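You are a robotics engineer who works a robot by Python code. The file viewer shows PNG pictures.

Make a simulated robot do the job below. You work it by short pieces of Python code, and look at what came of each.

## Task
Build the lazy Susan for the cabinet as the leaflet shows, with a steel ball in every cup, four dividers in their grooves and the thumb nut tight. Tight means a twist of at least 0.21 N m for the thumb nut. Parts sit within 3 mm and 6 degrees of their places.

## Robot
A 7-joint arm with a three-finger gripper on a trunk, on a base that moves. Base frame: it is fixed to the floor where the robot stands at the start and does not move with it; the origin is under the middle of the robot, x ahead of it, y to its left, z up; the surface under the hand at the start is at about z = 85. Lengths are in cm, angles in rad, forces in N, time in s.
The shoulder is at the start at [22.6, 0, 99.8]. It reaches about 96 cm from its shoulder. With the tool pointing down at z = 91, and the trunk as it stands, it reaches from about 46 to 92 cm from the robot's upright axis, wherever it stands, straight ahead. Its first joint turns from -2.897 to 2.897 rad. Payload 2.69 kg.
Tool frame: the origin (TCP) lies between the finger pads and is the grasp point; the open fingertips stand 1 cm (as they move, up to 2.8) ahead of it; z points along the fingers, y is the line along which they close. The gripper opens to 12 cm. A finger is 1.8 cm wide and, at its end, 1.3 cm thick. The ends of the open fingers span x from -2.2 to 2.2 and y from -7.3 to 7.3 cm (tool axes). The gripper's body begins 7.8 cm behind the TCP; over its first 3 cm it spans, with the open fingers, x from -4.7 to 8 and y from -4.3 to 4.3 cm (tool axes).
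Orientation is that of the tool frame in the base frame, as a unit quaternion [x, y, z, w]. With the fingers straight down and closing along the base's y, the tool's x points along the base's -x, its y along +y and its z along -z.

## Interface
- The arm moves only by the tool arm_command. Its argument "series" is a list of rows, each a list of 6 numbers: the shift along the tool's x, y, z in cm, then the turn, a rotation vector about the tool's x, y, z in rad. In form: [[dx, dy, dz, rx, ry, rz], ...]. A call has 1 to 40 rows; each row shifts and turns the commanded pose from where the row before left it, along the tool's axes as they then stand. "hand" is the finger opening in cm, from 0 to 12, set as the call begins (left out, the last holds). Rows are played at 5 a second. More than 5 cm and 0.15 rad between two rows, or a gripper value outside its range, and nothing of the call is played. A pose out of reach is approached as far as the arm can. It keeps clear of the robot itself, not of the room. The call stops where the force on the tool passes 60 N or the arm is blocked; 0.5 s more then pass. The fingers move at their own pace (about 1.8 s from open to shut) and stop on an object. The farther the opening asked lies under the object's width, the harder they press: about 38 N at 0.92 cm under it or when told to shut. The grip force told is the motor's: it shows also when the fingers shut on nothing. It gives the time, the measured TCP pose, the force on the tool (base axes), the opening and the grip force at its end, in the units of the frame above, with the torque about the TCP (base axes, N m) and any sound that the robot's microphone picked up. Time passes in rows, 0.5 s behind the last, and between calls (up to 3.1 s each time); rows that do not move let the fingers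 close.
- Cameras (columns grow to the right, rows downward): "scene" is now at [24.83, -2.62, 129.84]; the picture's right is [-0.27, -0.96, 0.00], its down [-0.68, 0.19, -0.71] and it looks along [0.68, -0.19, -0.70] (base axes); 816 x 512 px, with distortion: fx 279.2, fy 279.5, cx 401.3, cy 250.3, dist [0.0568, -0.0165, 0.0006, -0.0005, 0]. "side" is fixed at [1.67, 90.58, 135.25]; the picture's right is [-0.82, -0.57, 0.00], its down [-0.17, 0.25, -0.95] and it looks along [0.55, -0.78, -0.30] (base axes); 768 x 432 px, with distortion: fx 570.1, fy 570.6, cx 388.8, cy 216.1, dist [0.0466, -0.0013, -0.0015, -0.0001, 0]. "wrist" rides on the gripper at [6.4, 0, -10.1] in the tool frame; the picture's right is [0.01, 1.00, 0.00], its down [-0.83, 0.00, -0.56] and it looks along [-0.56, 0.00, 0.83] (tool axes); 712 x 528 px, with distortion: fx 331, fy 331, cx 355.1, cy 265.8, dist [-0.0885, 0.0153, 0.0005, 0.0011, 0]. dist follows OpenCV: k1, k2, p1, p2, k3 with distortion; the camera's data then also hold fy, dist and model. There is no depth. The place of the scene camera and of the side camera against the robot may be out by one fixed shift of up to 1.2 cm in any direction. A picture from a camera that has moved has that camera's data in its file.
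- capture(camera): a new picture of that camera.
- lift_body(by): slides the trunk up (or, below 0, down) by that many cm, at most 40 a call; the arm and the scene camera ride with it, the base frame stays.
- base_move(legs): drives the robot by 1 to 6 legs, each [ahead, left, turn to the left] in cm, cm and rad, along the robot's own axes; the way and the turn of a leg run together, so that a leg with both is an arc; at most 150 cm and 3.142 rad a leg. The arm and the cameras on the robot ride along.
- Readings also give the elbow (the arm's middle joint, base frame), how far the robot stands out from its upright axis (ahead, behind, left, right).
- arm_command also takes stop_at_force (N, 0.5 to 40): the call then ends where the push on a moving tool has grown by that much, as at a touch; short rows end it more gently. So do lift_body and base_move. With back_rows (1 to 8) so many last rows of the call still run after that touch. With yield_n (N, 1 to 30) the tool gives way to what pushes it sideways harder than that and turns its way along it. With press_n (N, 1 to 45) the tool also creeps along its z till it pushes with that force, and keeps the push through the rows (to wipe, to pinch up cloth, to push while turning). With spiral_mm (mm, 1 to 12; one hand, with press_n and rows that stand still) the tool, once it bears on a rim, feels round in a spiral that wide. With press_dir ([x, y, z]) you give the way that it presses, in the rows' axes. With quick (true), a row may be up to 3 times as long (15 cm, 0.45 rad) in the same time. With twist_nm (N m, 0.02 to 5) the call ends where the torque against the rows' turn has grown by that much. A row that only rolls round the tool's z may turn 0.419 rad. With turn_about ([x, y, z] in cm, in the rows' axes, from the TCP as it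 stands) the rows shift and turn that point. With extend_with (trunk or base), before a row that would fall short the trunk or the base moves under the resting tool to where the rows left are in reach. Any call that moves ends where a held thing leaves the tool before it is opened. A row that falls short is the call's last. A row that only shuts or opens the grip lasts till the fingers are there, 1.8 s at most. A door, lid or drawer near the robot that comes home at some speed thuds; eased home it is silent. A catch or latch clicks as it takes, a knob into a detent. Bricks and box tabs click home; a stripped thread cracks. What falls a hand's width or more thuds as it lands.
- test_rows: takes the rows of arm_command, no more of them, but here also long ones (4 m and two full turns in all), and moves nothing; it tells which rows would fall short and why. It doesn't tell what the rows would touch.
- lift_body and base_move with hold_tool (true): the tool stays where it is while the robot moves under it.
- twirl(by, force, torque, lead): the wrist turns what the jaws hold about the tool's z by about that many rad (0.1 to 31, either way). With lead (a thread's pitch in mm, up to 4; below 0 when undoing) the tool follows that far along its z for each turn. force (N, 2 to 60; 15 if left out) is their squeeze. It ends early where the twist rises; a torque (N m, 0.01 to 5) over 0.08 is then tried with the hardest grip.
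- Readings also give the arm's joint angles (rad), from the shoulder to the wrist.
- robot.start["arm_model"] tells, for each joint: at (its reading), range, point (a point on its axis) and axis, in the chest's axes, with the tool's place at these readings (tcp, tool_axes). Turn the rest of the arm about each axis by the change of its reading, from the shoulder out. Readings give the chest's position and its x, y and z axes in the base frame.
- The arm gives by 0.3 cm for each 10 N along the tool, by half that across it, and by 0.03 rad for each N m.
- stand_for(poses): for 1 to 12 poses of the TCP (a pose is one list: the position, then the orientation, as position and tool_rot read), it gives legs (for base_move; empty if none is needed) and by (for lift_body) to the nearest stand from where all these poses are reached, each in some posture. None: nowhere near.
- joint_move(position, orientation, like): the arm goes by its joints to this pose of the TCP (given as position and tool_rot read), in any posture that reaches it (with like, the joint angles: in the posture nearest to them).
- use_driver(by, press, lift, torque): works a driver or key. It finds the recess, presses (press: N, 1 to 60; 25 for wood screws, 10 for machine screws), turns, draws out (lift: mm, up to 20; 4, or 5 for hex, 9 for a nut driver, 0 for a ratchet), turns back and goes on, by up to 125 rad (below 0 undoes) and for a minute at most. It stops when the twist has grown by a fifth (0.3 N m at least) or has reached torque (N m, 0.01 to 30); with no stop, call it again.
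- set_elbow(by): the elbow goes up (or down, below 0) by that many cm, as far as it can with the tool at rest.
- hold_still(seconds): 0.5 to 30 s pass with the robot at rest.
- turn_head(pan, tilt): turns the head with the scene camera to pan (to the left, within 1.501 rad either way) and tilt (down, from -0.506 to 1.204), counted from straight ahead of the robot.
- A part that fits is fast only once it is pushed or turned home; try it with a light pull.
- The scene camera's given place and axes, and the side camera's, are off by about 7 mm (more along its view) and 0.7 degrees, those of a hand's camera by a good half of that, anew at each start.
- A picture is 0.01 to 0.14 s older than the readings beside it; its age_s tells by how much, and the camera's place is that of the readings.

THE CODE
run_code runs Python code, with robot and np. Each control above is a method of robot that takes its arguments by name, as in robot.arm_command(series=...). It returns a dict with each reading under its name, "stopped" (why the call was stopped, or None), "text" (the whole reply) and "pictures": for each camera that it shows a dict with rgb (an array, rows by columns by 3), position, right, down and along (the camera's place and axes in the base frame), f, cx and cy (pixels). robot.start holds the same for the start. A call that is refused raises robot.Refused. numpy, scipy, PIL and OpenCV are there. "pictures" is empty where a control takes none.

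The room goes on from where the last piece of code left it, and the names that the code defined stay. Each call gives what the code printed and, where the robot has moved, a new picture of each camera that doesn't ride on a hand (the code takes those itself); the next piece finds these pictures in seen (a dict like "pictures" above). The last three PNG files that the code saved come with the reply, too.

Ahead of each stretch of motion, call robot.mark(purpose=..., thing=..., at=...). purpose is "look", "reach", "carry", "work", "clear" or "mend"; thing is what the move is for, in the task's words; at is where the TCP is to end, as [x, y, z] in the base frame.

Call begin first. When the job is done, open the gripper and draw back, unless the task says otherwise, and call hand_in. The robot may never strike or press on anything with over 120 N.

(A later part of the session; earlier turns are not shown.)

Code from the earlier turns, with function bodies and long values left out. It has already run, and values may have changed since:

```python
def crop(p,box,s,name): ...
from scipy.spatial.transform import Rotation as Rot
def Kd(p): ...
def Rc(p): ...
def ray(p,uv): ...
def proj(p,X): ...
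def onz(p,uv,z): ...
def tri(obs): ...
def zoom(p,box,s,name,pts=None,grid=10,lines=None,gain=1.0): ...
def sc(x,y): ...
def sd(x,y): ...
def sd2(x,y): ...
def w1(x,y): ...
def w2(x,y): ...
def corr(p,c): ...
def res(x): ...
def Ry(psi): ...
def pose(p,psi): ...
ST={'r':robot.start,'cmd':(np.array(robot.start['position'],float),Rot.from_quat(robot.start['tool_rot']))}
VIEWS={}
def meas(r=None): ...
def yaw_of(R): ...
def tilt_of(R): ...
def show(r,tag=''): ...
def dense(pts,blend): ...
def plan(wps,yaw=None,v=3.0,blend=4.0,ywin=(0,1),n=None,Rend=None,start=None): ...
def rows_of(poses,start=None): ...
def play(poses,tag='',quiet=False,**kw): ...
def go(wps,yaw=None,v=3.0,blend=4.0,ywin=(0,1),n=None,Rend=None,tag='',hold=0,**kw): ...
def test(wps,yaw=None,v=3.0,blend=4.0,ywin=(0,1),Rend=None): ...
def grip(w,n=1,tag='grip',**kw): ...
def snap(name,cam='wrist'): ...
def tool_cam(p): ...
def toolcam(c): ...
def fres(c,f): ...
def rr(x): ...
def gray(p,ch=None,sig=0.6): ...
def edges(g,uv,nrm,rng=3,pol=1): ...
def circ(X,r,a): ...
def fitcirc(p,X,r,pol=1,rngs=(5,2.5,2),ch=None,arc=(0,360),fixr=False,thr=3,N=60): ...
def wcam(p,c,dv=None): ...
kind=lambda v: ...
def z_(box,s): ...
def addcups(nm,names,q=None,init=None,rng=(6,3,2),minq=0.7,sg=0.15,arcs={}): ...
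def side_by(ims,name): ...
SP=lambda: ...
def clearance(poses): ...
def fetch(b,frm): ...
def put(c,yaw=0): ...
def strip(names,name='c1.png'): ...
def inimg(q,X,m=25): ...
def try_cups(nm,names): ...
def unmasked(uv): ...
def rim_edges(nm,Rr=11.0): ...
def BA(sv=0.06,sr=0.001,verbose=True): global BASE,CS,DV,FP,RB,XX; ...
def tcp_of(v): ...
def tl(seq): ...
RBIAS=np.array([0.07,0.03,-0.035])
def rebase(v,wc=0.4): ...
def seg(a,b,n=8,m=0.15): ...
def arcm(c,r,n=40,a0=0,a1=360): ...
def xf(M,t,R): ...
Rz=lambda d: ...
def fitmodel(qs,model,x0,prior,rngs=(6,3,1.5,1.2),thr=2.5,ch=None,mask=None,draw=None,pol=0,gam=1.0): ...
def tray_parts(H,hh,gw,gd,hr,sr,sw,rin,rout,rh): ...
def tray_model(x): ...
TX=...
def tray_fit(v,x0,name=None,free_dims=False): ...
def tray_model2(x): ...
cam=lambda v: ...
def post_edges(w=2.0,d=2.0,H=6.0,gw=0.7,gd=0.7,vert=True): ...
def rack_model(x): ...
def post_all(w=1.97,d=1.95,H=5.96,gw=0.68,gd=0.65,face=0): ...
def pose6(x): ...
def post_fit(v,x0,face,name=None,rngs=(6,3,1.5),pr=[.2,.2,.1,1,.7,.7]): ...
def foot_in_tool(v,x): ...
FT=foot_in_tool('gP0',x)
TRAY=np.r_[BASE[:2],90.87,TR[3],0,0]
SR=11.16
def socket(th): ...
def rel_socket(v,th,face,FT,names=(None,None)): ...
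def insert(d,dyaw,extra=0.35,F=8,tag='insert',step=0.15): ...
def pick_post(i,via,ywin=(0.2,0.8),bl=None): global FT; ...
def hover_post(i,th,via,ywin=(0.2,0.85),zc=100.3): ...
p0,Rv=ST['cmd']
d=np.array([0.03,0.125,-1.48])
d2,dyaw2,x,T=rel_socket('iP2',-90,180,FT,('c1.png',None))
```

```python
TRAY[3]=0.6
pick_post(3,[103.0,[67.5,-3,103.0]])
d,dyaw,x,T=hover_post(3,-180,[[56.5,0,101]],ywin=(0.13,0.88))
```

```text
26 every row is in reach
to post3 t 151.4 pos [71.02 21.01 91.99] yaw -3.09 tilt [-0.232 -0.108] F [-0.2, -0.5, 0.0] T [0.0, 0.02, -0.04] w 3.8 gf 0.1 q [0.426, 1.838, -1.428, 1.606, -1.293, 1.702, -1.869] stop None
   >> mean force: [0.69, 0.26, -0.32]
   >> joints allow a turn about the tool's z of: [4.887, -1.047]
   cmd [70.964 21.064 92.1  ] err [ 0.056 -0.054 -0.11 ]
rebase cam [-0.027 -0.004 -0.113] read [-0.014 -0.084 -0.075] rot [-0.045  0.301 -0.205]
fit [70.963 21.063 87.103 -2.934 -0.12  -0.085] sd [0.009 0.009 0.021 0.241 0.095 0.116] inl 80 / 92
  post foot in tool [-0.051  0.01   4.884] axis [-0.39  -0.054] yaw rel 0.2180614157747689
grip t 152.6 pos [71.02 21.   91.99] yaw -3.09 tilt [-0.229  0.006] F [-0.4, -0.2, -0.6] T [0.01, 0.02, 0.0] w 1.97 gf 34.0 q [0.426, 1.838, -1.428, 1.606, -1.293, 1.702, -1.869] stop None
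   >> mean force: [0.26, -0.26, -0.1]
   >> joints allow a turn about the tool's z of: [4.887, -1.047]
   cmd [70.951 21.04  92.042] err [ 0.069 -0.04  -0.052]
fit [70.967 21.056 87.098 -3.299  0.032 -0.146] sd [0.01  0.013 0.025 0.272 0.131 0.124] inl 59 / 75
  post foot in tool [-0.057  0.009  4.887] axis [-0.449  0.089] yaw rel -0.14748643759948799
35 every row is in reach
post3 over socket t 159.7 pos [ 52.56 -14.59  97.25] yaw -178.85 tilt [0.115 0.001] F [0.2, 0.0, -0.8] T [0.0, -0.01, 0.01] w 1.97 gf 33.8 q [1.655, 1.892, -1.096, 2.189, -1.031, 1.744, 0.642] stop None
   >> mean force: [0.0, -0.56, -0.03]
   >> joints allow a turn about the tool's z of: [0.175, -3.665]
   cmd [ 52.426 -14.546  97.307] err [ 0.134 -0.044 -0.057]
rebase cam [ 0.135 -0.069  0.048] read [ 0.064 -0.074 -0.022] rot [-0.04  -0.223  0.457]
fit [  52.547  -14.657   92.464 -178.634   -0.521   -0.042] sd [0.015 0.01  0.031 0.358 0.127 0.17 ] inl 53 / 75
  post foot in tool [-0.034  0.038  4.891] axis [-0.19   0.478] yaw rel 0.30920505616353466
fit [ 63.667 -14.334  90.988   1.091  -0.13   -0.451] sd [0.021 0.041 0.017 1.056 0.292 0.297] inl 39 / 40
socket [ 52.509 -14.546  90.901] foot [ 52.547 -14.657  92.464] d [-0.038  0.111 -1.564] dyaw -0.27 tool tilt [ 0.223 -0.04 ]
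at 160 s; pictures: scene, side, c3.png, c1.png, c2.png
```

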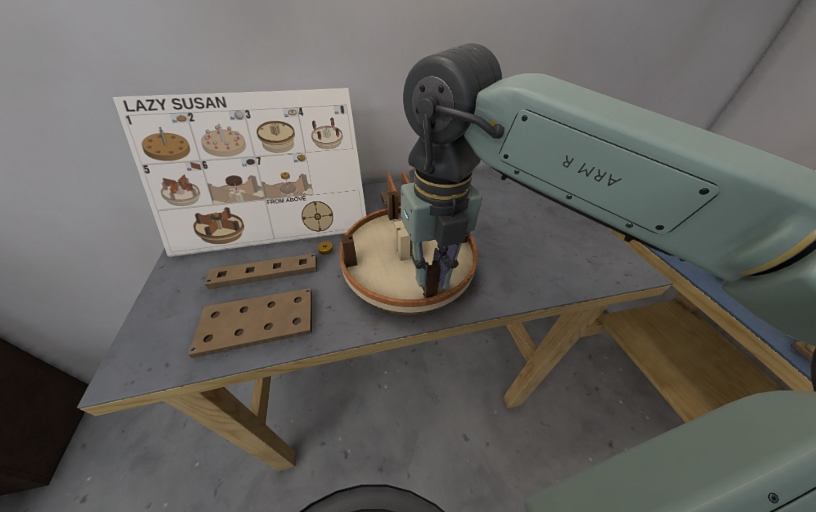

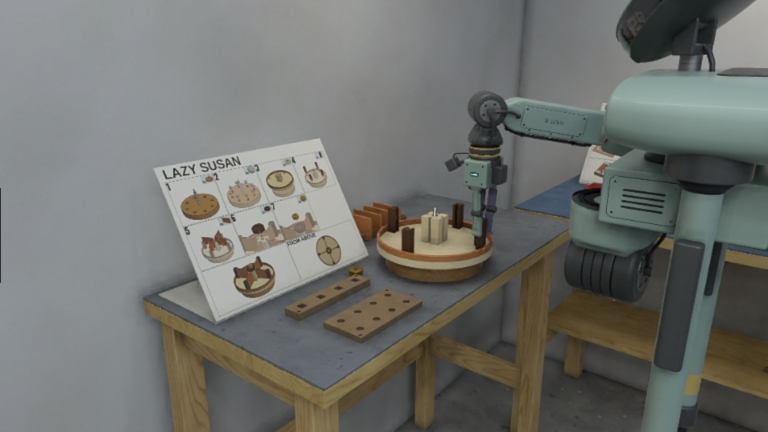

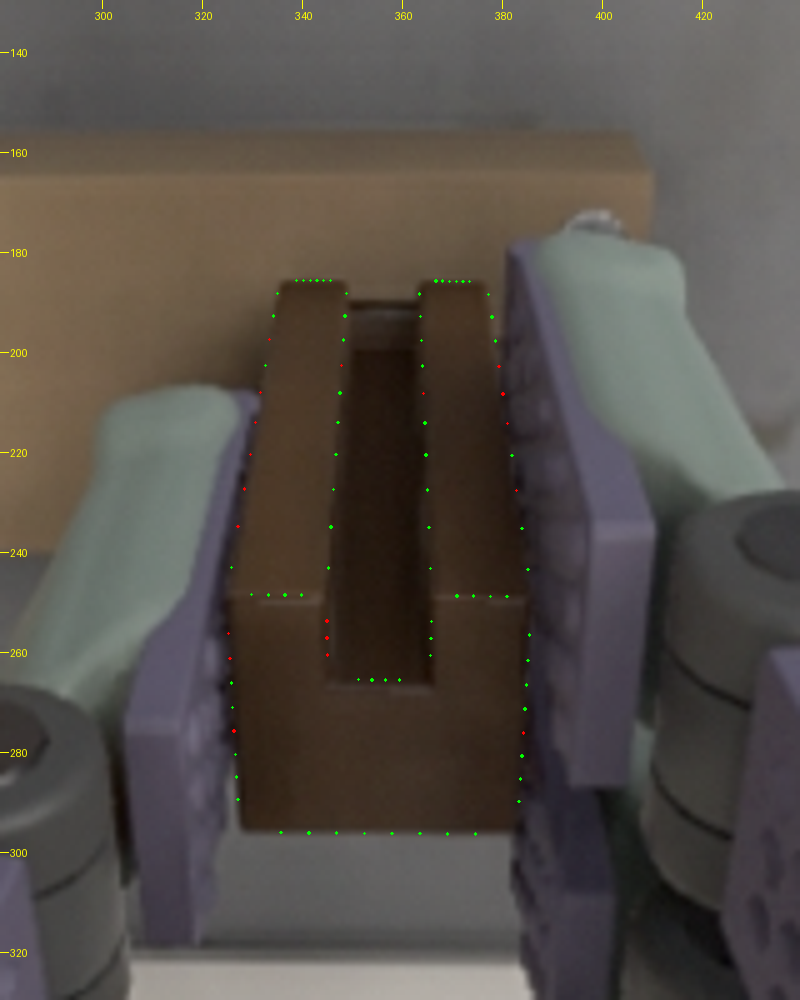

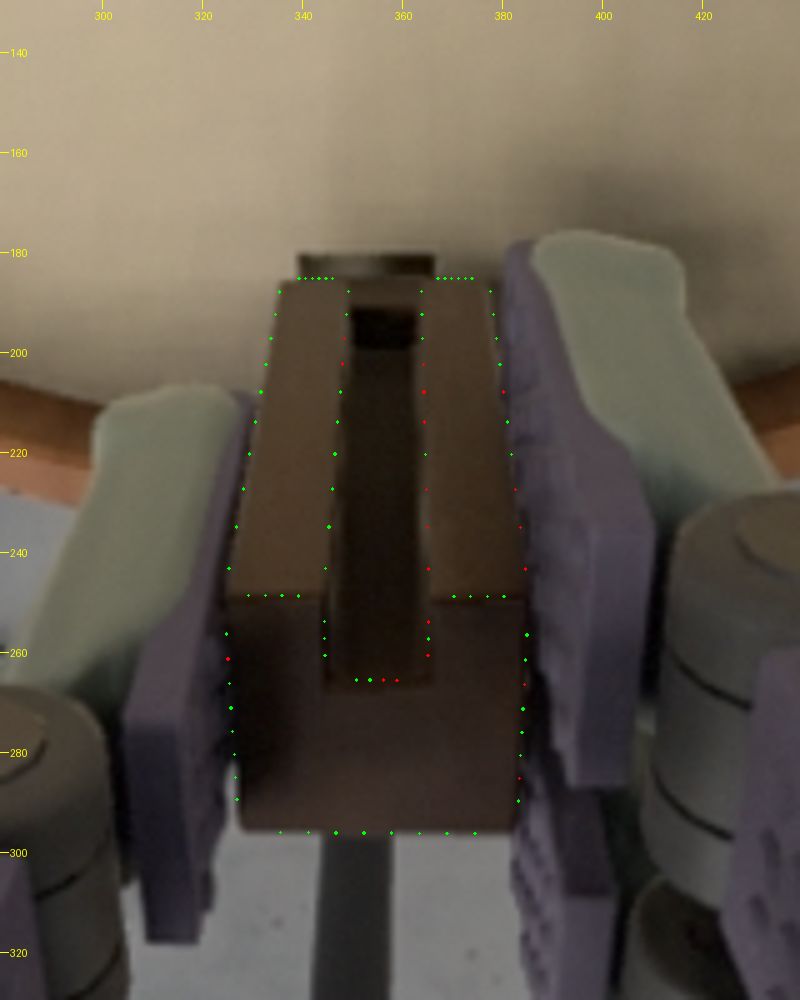

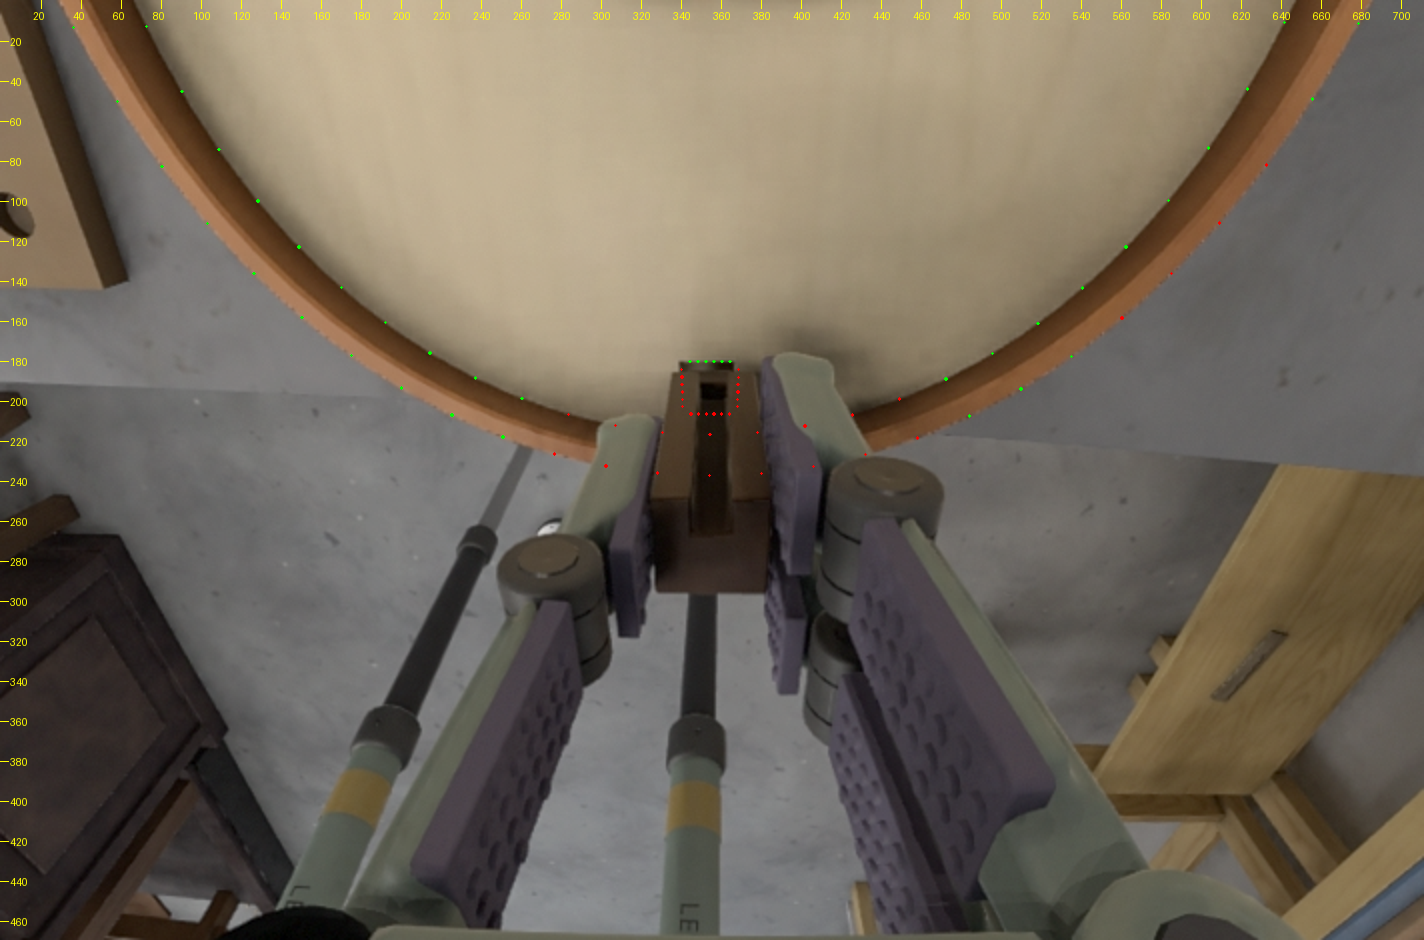

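```python
d=np.array([-0.025,0.19,-1.48])
robot.mark(purpose='work',thing='post',at=(ST['cmd'][0]+d).tolist())
r=insert(d,-0.3,extra=0.6,F=7)
snap('iP3'); d2,dyaw2,x,T=rel_socket('iP3',-180,180,FT,('c1.png',None))
if abs(d2[2])<0.28:
    robot.mark(purpose='clear',thing='post',at=ST['cmd'][0].tolist())
    r=grip(3.6,n=1); snap('rP3'); rebase('rP3',0.3)
    zoom(VIEWS['rP3'],(280,130,440,330),5,'c2.png',gain=1.3)
zoom(VIEWS['hP1'],(70,250,370,420),5,'c3.png',gain=1.2)
```

```text
insert t 163.0 pos [ 52.56 -14.41  95.98] yaw -179.43 tilt [0.115 0.001] F [0.6, -0.3, 0.2] T [-0.01, -0.05, -0.02] w 1.97 gf 34.0 q [1.655, 1.88, -1.121, 2.215, -1.052, 1.719, 0.66] stop stopped in row 14: the force on the tool changed by as much as was asked; the commanded pose now lies on the row's line, as far along as the tool got
   >> joints allow a turn about the tool's z of: [0.349, -3.665]
   >> stopped in row 14: the force on the tool changed by as much as was asked; the commanded pose now lies on the row's line, as far along as the tool got
   cmd [ 52.56 -14.41  95.98] err [0. 0. 0.]
  left to seat 0.17783684902369146
fit [  52.454  -14.441   90.963 -179.397   -0.491    0.244] sd [0.011 0.011 0.026 0.278 0.138 0.112] inl 49 / 74
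  post foot in tool [-0.062  0.03   4.902] axis [-0.382  0.507] yaw rel 0.015010871560036776
fit [ 63.622 -14.316  90.781   0.595   0.004   0.002] sd [0.035 0.035 0.013 1.5   0.227 0.291] inl 34 / 34
socket [ 52.463 -14.432  90.782] foot [ 52.454 -14.441  90.963] d [ 0.009  0.009 -0.181] dyaw -0.01 tool tilt [0.132 0.02 ]
grip t 163.5 pos [ 52.55 -14.41  95.97] yaw -179.43 tilt [0.115 0.001] F [-0.1, -0.1, 0.0] T [-0.04, -0.03, -0.02] w 3.59 gf 0.1 q [1.656, 1.88, -1.121, 2.215, -1.052, 1.719, 0.66] stop None
   >> mean force: [-0.02, 0.13, 0.58]
   >> joints allow a turn about the tool's z of: [0.349, -3.665]
   cmd [ 52.463 -14.399  96.015] err [ 0.087 -0.011 -0.045]
rebase cam [ 0.04  -0.013 -0.149] read [ 0.017 -0.041 -0.01 ] rot [ 0.024 -0.127 -0.083]
at 164 s; pictures: scene, side, c1.png, c2.png, c3.png
```

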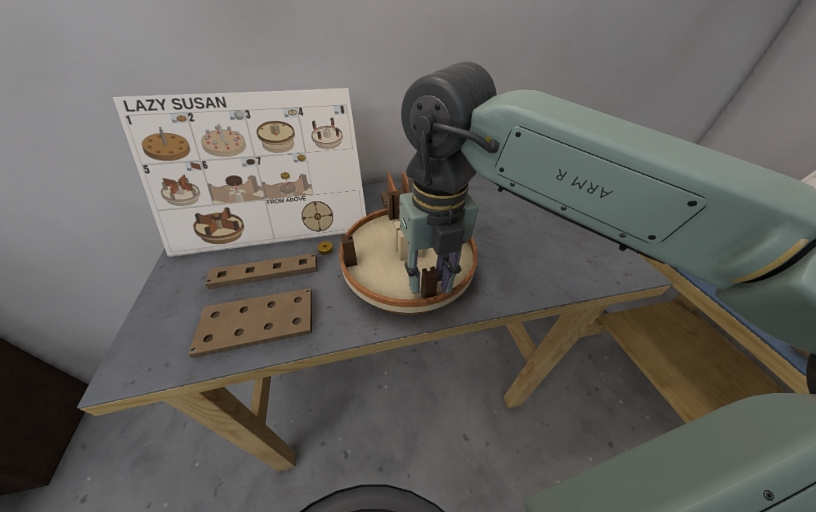

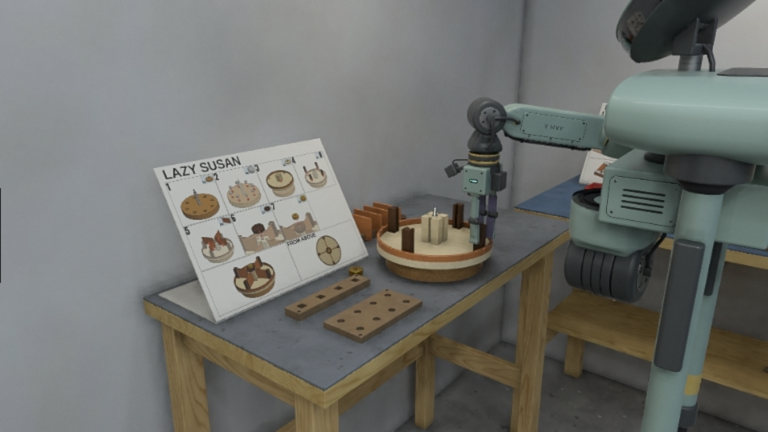

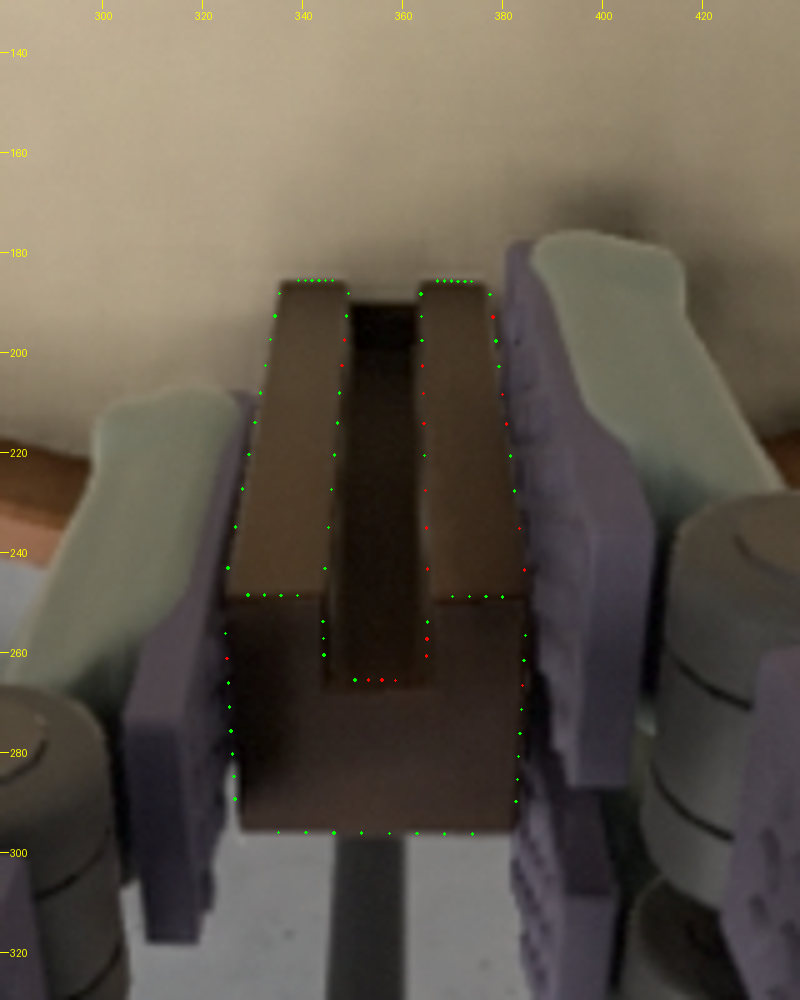

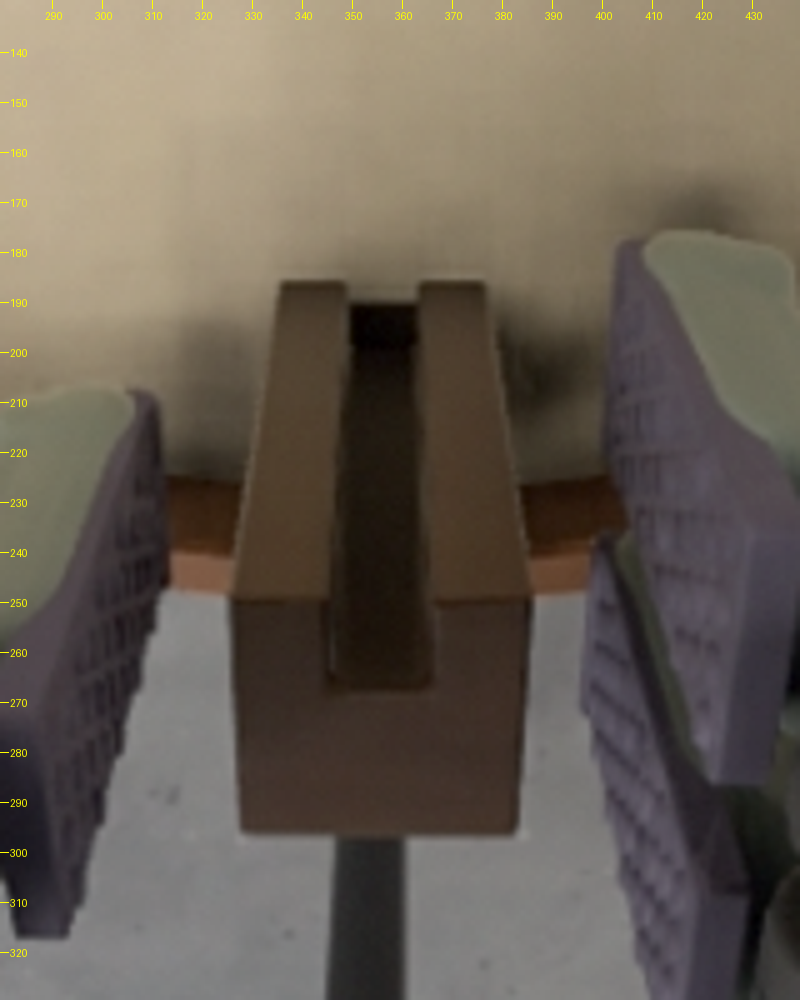

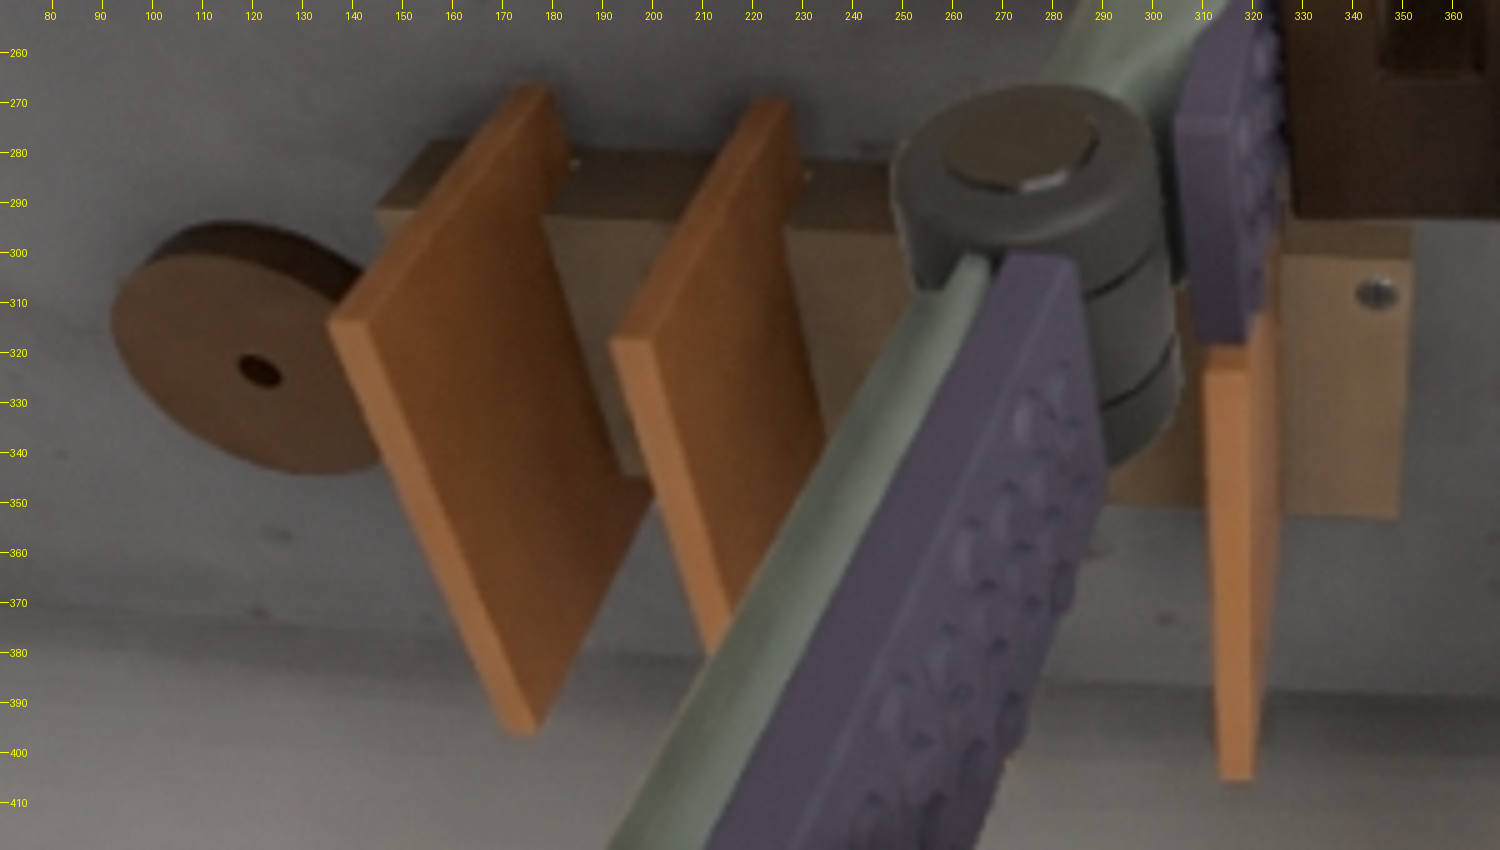

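```python
a=z_((70,250),5); q1=cam('hP1'); qd=cam('dT'); q2=cam('hP2'); q0=cam('hP0')
print('div4 near top',onz(q1,[a(329,321),a(366,321)],91.5),'far',onz(q1,[a(507,736),a(538,736)],91.5),'near bottom',onz(q1,[a(518,87),a(549,87)],85.7))
print('div1 near top',onz(q1,[a(1206,370),a(1247,370)],91.5),'far',onz(q1,[a(1219,780),a(1253,780)],91.5))
def div_edges(L,Tk,H,side=True):
    a=L/2;b=Tk/2
    Ls=[seg([-a,-b,H],[a,-b,H],14,.05),seg([-a,b,H],[a,b,H],14,.05),seg([-a,-b,H],[-a,b,H],3,.3),seg([a,-b,H],[a,b,H],3,.3),seg([-a,-b,0],[-a,b,0],3,.3),seg([-a,-b,0],[-a,-b,H],10,.08),seg([-a,b,0],[-a,b,H],10,.08)]
    return np.concatenate(Ls)
def drack(x): return np.concatenate([xf(div_edges(*x[5:8])+np.r_[0,-i*x[4],0,0,0,0],x[:3],Rz(x[3])) for i in range(4)])
zoom(qd,(560,200,712,420),5,'c1.png',lines=None)
print('cap',tri([(q1,a(260,371)),(q2,(645.3,298)),(cam('rcE'),(162,420))]))
print('nut',tri([(q1,(602.3,160.3)),(cam('h0'),(286.3,365.7)),(cam('rcG'),(633.5,399.5))]))
```

```text
div4 near top [[ 82.991 -29.718  91.5  ]
 [ 82.975 -29.158  91.5  ]] far [[ 92.42  -30.288  91.5  ]
 [ 92.379 -29.713  91.5  ]] near bottom [[ 82.964 -29.706  85.7  ]
 [ 82.961 -29.16   85.7  ]]
div1 near top [[ 83.62  -17.515  91.5  ]
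 [ 83.613 -16.961  91.5  ]] far [[ 93.026 -18.057  91.5  ]
 [ 93.009 -17.483  91.5  ]]
cap (array([ 88.618, -36.146,  86.663]), [array([ 0.1, -0.2]), array([-0.4,  1. ]), array([1.1, 0.1])])
nut (array([73.674,  1.415, 86.998]), [array([-0.5,  0.3]), array([-0.1,  0.2]), array([ 0.5, -0.3])])
at 164 s; pictures: c1.png
```

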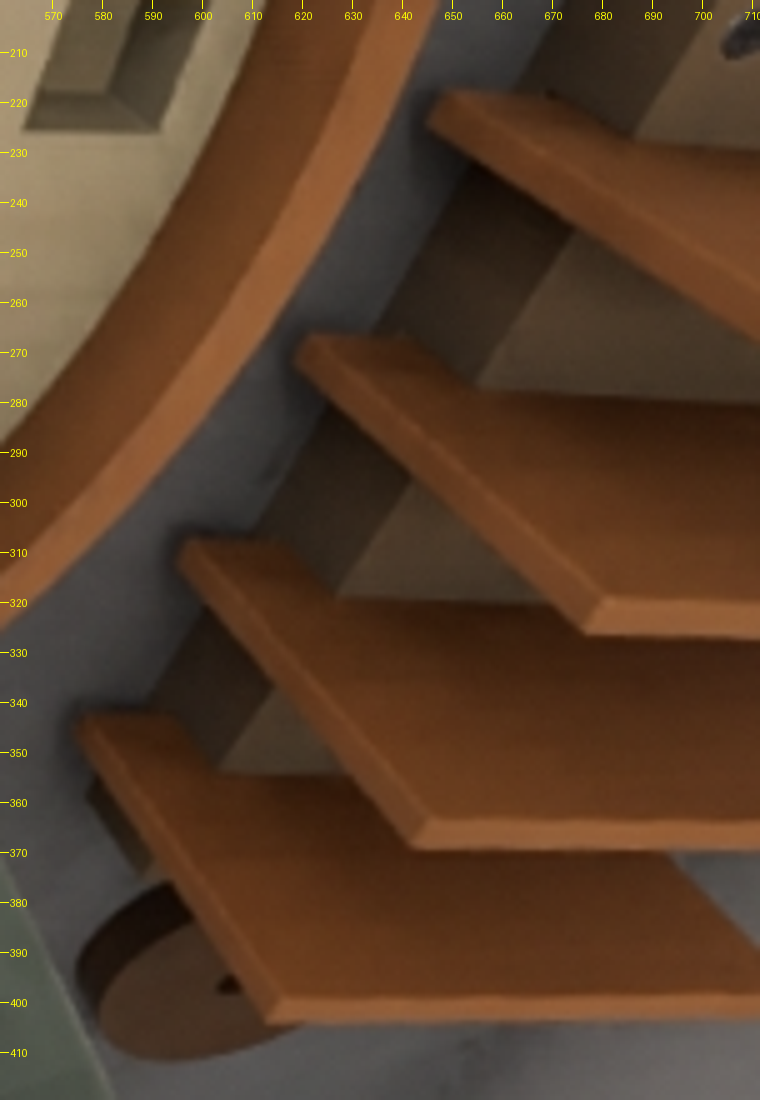

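```python
DX=fitmodel([q1,cam('iP1'),qd,q2,q0,cam('cT')],drack,[88.25,-17.5,85.8,-3.0,4.05,9.25,0.57,5.75],[.3,.2,.2,1,.1,.3,.05,.3],rngs=(5,3,2,1.5),ch=[1,0,-.6],mask=lambda j,uv,M:(unmasked(uv)|(j in (2,5)))&(uv[:,1]<460),draw=(0,(70,250,370,420),5,'c1.png'))
DIV=[DX[:3]+Rz(DX[3]).apply([0,-i*DX[4],0]) for i in range(4)]; print(np.array(DIV))
AM=robot.start['arm_model']; q0_=np.array(AM['at']); AP=np.array(AM['point']); AA=np.array(AM['axis']); AA/=np.linalg.norm(AA,axis=1)[:,None]; RG=np.array(AM['range'])
def fk(q):
    R=Rot.identity(); t=np.zeros(3); pts=[]
    for i in range(7):
        pts.append(R.apply(AP[i])+t)
        Ri=Rot.from_rotvec(AA[i]*(q[i]-q0_[i])); t=t+R.apply(AP[i]-Ri.apply(AP[i])); R=R*Ri
    return R.apply(AM['tcp'])+t,R*Rot.from_matrix(np.array(AM['tool_axes']).T),np.array(pts)
print(fk(ST['r']['joint angles'])[0]+ST['r']['chest position'],ST['r']['position'],ST['r']['elbow'])
for st in [(8,-4),(8,-10),(10,-6),(10,-12),(12,-6),(12,-12)]:
    P_=[([88.3,-17.5,91],0),([87.6,-29.6,91],0),([87.6,-29.6,104],0),([88.6,-36.1,88],0),([88.6,-36.1,101],0),([57.4,-14.5,96],-180),([57.4,-14.5,103],0),([63.5,-20.6,103],-90),([73.7,1.4,88.2],0),([63.5,-14.4,100],-90)]
    out=[]
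    for p,y in P_:
        pp=np.array(p)-[st[0],st[1],0]
        out.append('%4.1f%s'%(np.linalg.norm(pp+[0,0,23.5]-[22.6,0,99.8]),'' if robot.stand_for(poses=[pose(pp,y)])['legs']==[] else '*'))
    print(st,out)
```

```text
fit [ 87.924 -17.573  86.046  -2.822   4.009   9.11    0.001   5.758] sd [0.014 0.004 0.023 0.048 0.003 0.017 0.005 0.021] inl 409 / 610
[[ 87.924 -17.573  86.046]
 [ 87.727 -21.577  86.046]
 [ 87.53  -25.581  86.046]
 [ 87.332 -29.584  86.046]]
[ 52.466 -14.431  95.889] [52.55, -14.41, 95.97] [22.63, -34.13, 112.32]
(8, -4) ['61.1*', '64.2*', '68.3*', '67.3*', '70.7*', '34.9', '39.3', '45.5', '45.0', '41.9']
(8, -10) ['60.0*', '62.0*', '66.3*', '64.7*', '68.2*', '33.6', '38.1', '43.7', '46.1', '40.8']
(10, -6) ['58.7', '61.6*', '65.9*', '64.6*', '68.2*', '32.8', '37.4', '43.4', '43.4', '39.8']
(10, -12) ['57.9', '59.6*', '64.0*', '62.1*', '65.8*', '31.8', '36.5', '41.7', '44.8', '39.0']
(12, -6) ['56.9', '59.9*', '64.3*', '62.9*', '66.6*', '31.3', '36.1', '42.0', '41.5', '38.3']
(12, -12) ['55.9', '57.7', '62.3*', '60.3*', '64.1*', '30.2', '35.2', '40.3', '43.0', '37.5']
at 164 s; pictures: scene, side, c1.png
```

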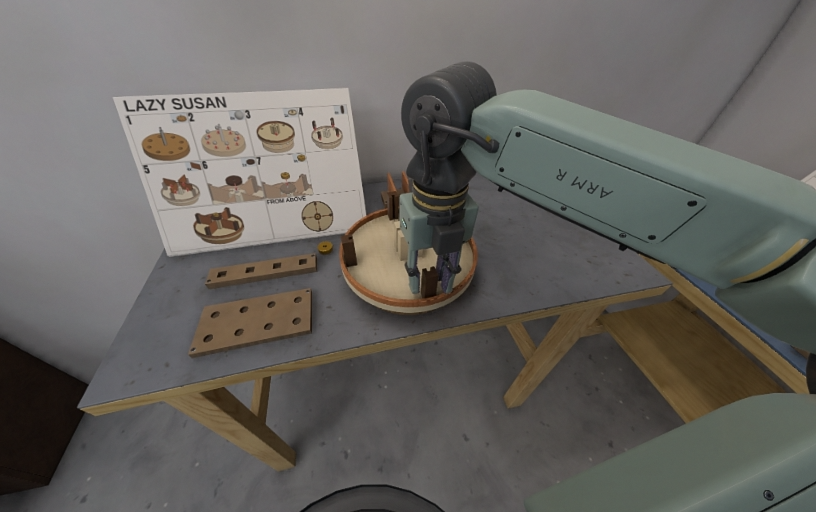

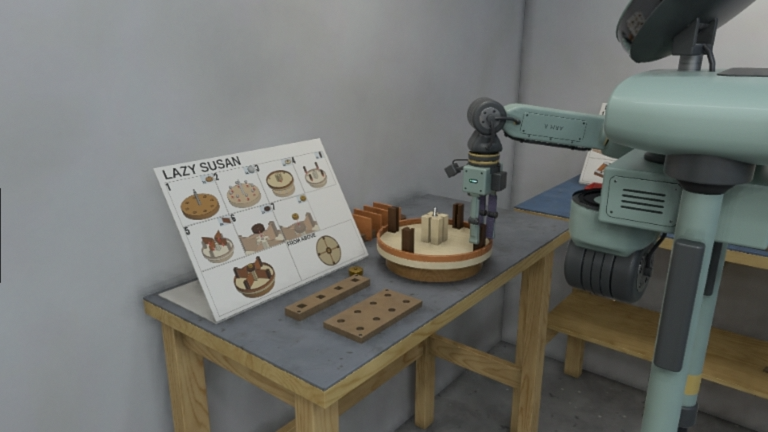

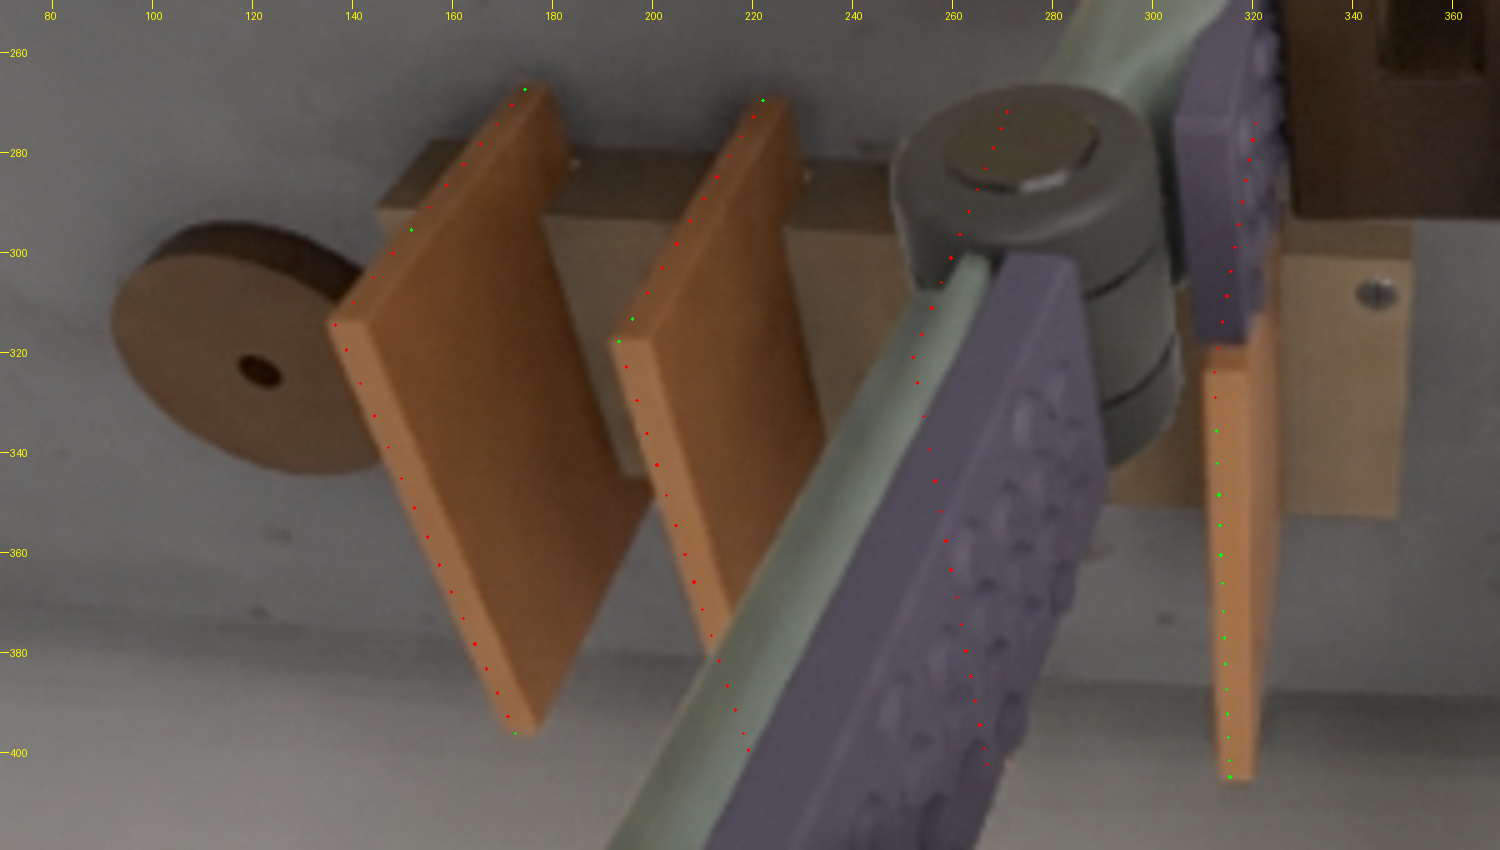

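```python
DX=fitmodel([q1,cam('iP1'),qd,q2,q0,cam('cT')],drack,[88.1,-17.5,85.85,-2.9,4.03,9.2,0.57,5.8],[.3,.2,.2,1,.1,.3,.003,.3],rngs=(2.5,2,1.5),mask=lambda j,uv,M:(unmasked(uv)|(j in (2,5)))&(uv[:,1]<460),draw=(0,(70,250,370,420),5,'c1.png'))
DIV=[DX[:3]+Rz(DX[3]).apply([0,-i*DX[4],0]) for i in range(4)]; print(np.array(DIV))
print('wall foot',onz(q1,[(100,371),(300,386),(360,388)],85.7))
p0=ST['cmd'][0]
robot.mark(purpose='clear',thing='post',at=[p0[0]+2,p0[1],104])
r=go([[p0[0],p0[1],103],[p0[0]+3,p0[1],104]],-150,v=2.6,blend=2,ywin=(0.5,1.0),tag='rise')
robot.mark(purpose='reach',thing='divider',at=[DIV[0][0],DIV[0][1],91.0])
r=robot.base_move(legs=[[11,-11,0]]); ST['r']=r; show(r,'base'); print(r['robot x, y, heading'],r['chest position'],r['chest axes'])
p=snap('bm'); zoom(p,(0,0,712,528),2,'c2.png',grid=50)
```

```text
fit [ 88.046 -17.426  85.955  -3.219   3.974   9.26    0.572   5.804] sd [0.021 0.006 0.018 0.056 0.003 0.031 0.004 0.014] inl 384 / 550
[[ 88.046 -17.426  85.955]
 [ 87.823 -21.393  85.955]
 [ 87.6   -25.361  85.955]
 [ 87.377 -29.329  85.955]]
wall foot [[ 96.905 -42.97   85.7  ]
 [ 98.287 -20.528  85.7  ]
 [ 98.505 -14.077  85.7  ]]
rise t 165.5 pos [ 55.63 -14.39 103.81] yaw -149.87 tilt [-0.421  0.243] F [0.9, -0.8, -0.4] T [0.02, -0.03, 0.0] w 3.59 gf 0.0 q [1.522, 1.937, -1.021, 1.981, -0.983, 1.881, 0.133] stop None
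   >> joints allow a turn about the tool's z of: [0.0, -3.142]
   cmd [ 55.484 -14.417 104.   ] err [ 0.146  0.027 -0.19 ]
base t 167.8 pos [ 66.5  -25.5  103.88] yaw -149.98 tilt [-0.03   0.111] F [-0.2, -0.1, -0.9] T [0.0, 0.01, -0.01] w 3.59 gf 0.0 q [1.497, 1.897, -0.997, 1.984, -1.007, 1.92, 0.161] stop None
[11.24, -10.81, -0.002] [23.52, -10.9, 100.06] [[1.0, -0.0018, -0.0003], [0.0018, 1.0, 0.0003], [0.0003, -0.0003, 1.0]]
at 168 s; pictures: scene, side, c1.png, c2.png
```

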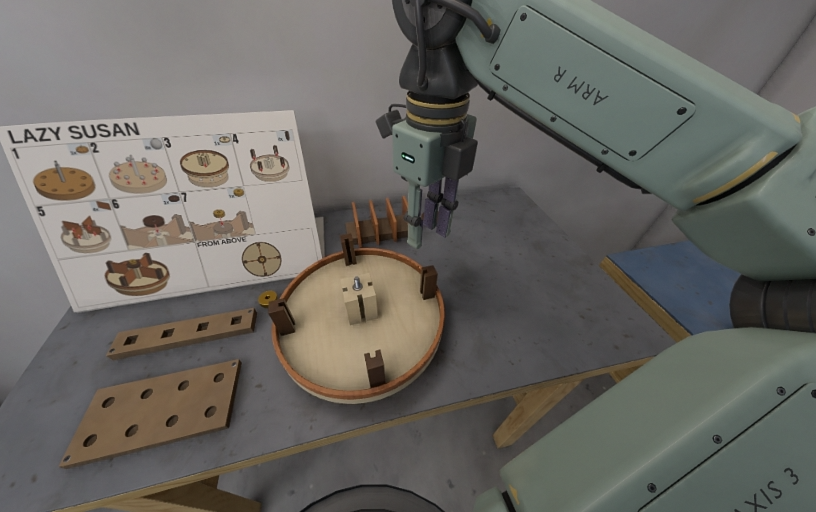

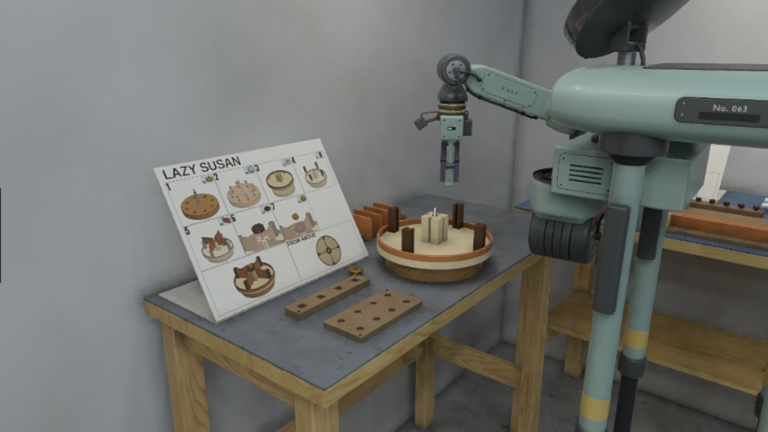

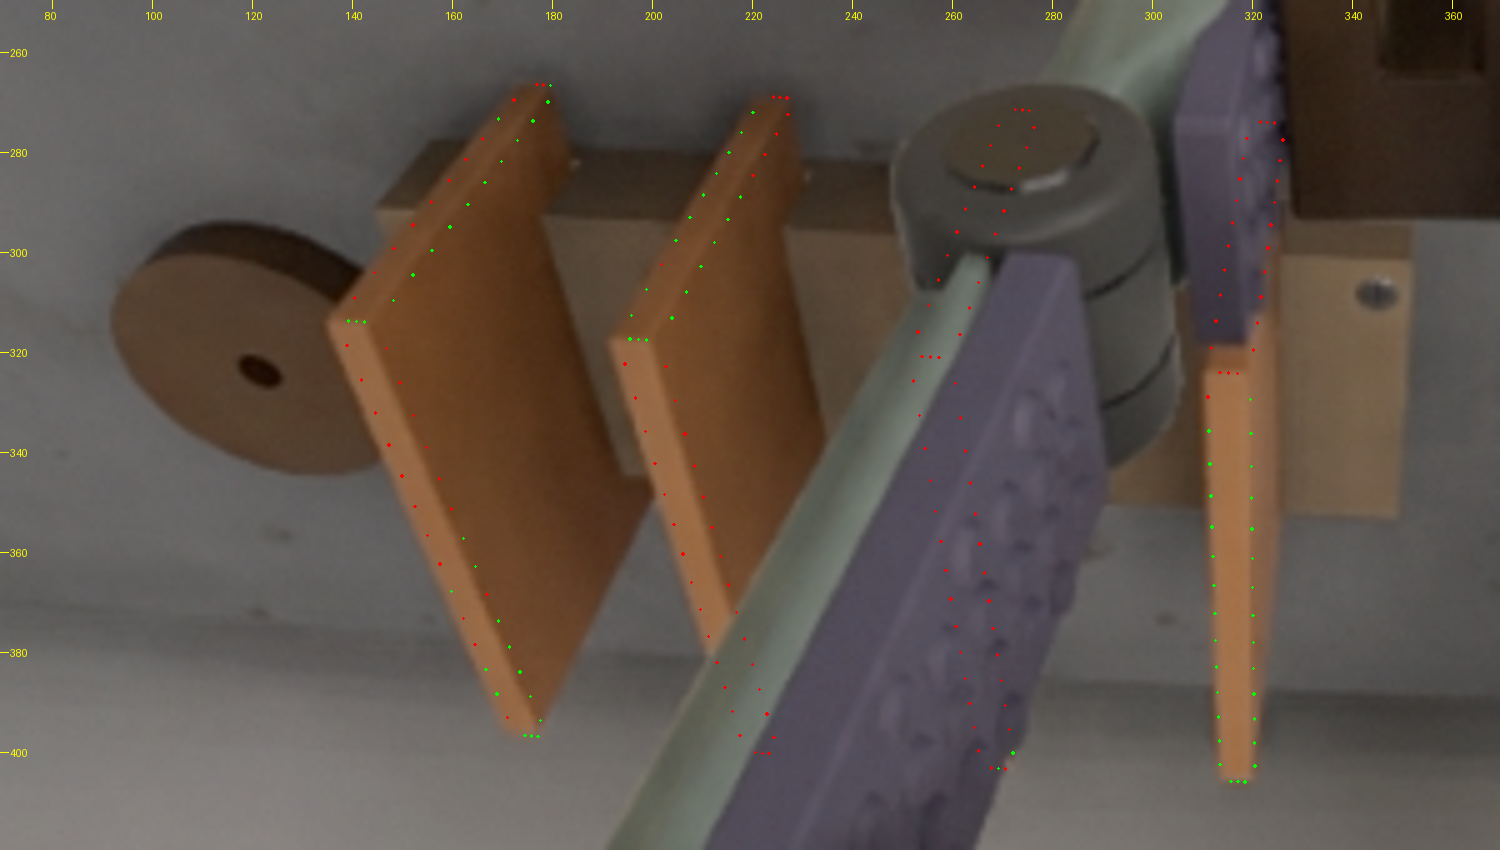

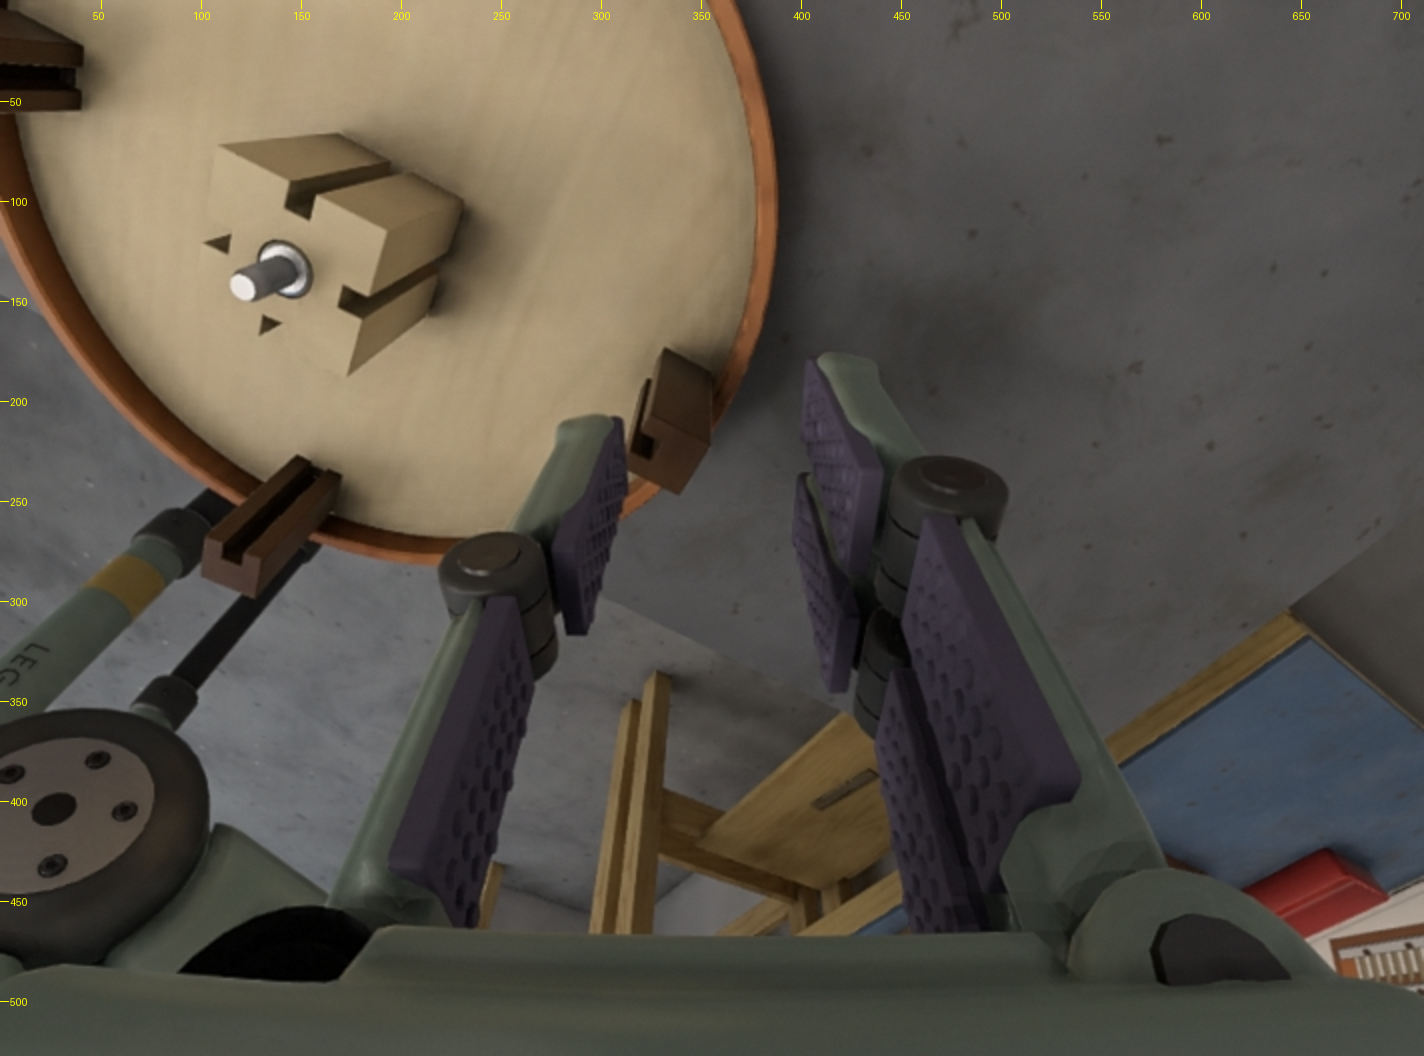

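```python
def asm_edges(posts=True):
    hub,hole,sock,rin,rout=tray_parts(*TX[4:]); L=[hub,rin,rout]
    if posts:
        top=post_all(face=None)
        for k in range(4): L.append(xf(top+np.r_[SR,0,0,0,0,0],0,Rz(90*k)))
    return np.concatenate(L)
AE=asm_edges()
def asm_fit(v,x0,name=None,mask=None,rngs=(8,5,3,1.5),pr=[.3,.3,.15,1.5,.3,.3]):
    return fitmodel([cam(v)],lambda x:xf(AE,*pose6(x)),x0,pr,rngs=rngs,gam=1.3,mask=mask or (lambda j,uv,M:unmasked(uv)),draw=(0,(0,0,712,470),2,name) if name else None)
T=asm_fit('bm',TRAY,'c2.png')
tt,Rt=tcp_of('bm'); ST['cmd']=((tt+meas()[0]-RBIAS)/2,Rt); ST['yaw']=-150
p0=ST['cmd'][0]; t=np.r_[DIV[0][:2],95.5]
wps=[[77,-21.5,103],[t[0],t[1],100],t]
test(wps,DX[3],v=2.6,blend=[4,3],ywin=(0,0.62))
r=go(wps,DX[3],v=2.6,blend=[4,3],ywin=(0,0.62),hand=2.4,hold=2,tag='over div0')
p=snap('hD0'); rebase('hD0')
zoom(p,(0,0,712,528),2,'c1.png',grid=50,pts=proj(cam('hD0'),drack(DX)[:,:3]))
```

```text
fit [ 63.67  -14.232  90.836   0.233  -0.404  -0.145] sd [0.01  0.007 0.012 0.05  0.062 0.064] inl 134 / 160
25 every row is in reach
over div0 t 173.3 pos [ 88.09 -17.28  95.6 ] yaw -3.21 tilt [-0.232 -0.108] F [-0.3, -0.7, -1.3] T [0.0, -0.03, -0.02] w 2.41 gf 0.0 q [0.874, 1.808, -1.333, 1.47, -1.351, 1.829, -2.436] stop None
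   >> mean force: [0.15, 0.26, -0.24]
   >> joints allow a turn about the tool's z of: [5.585, -0.524]
   cmd [ 88.046 -17.426  95.5  ] err [0.044 0.146 0.1  ]
rebase cam [-0.174 -0.052  0.089] read [-0.026  0.116  0.135] rot [-0.348  0.209 -0.054]
at 173 s; pictures: scene, side, c2.png, c1.png
```

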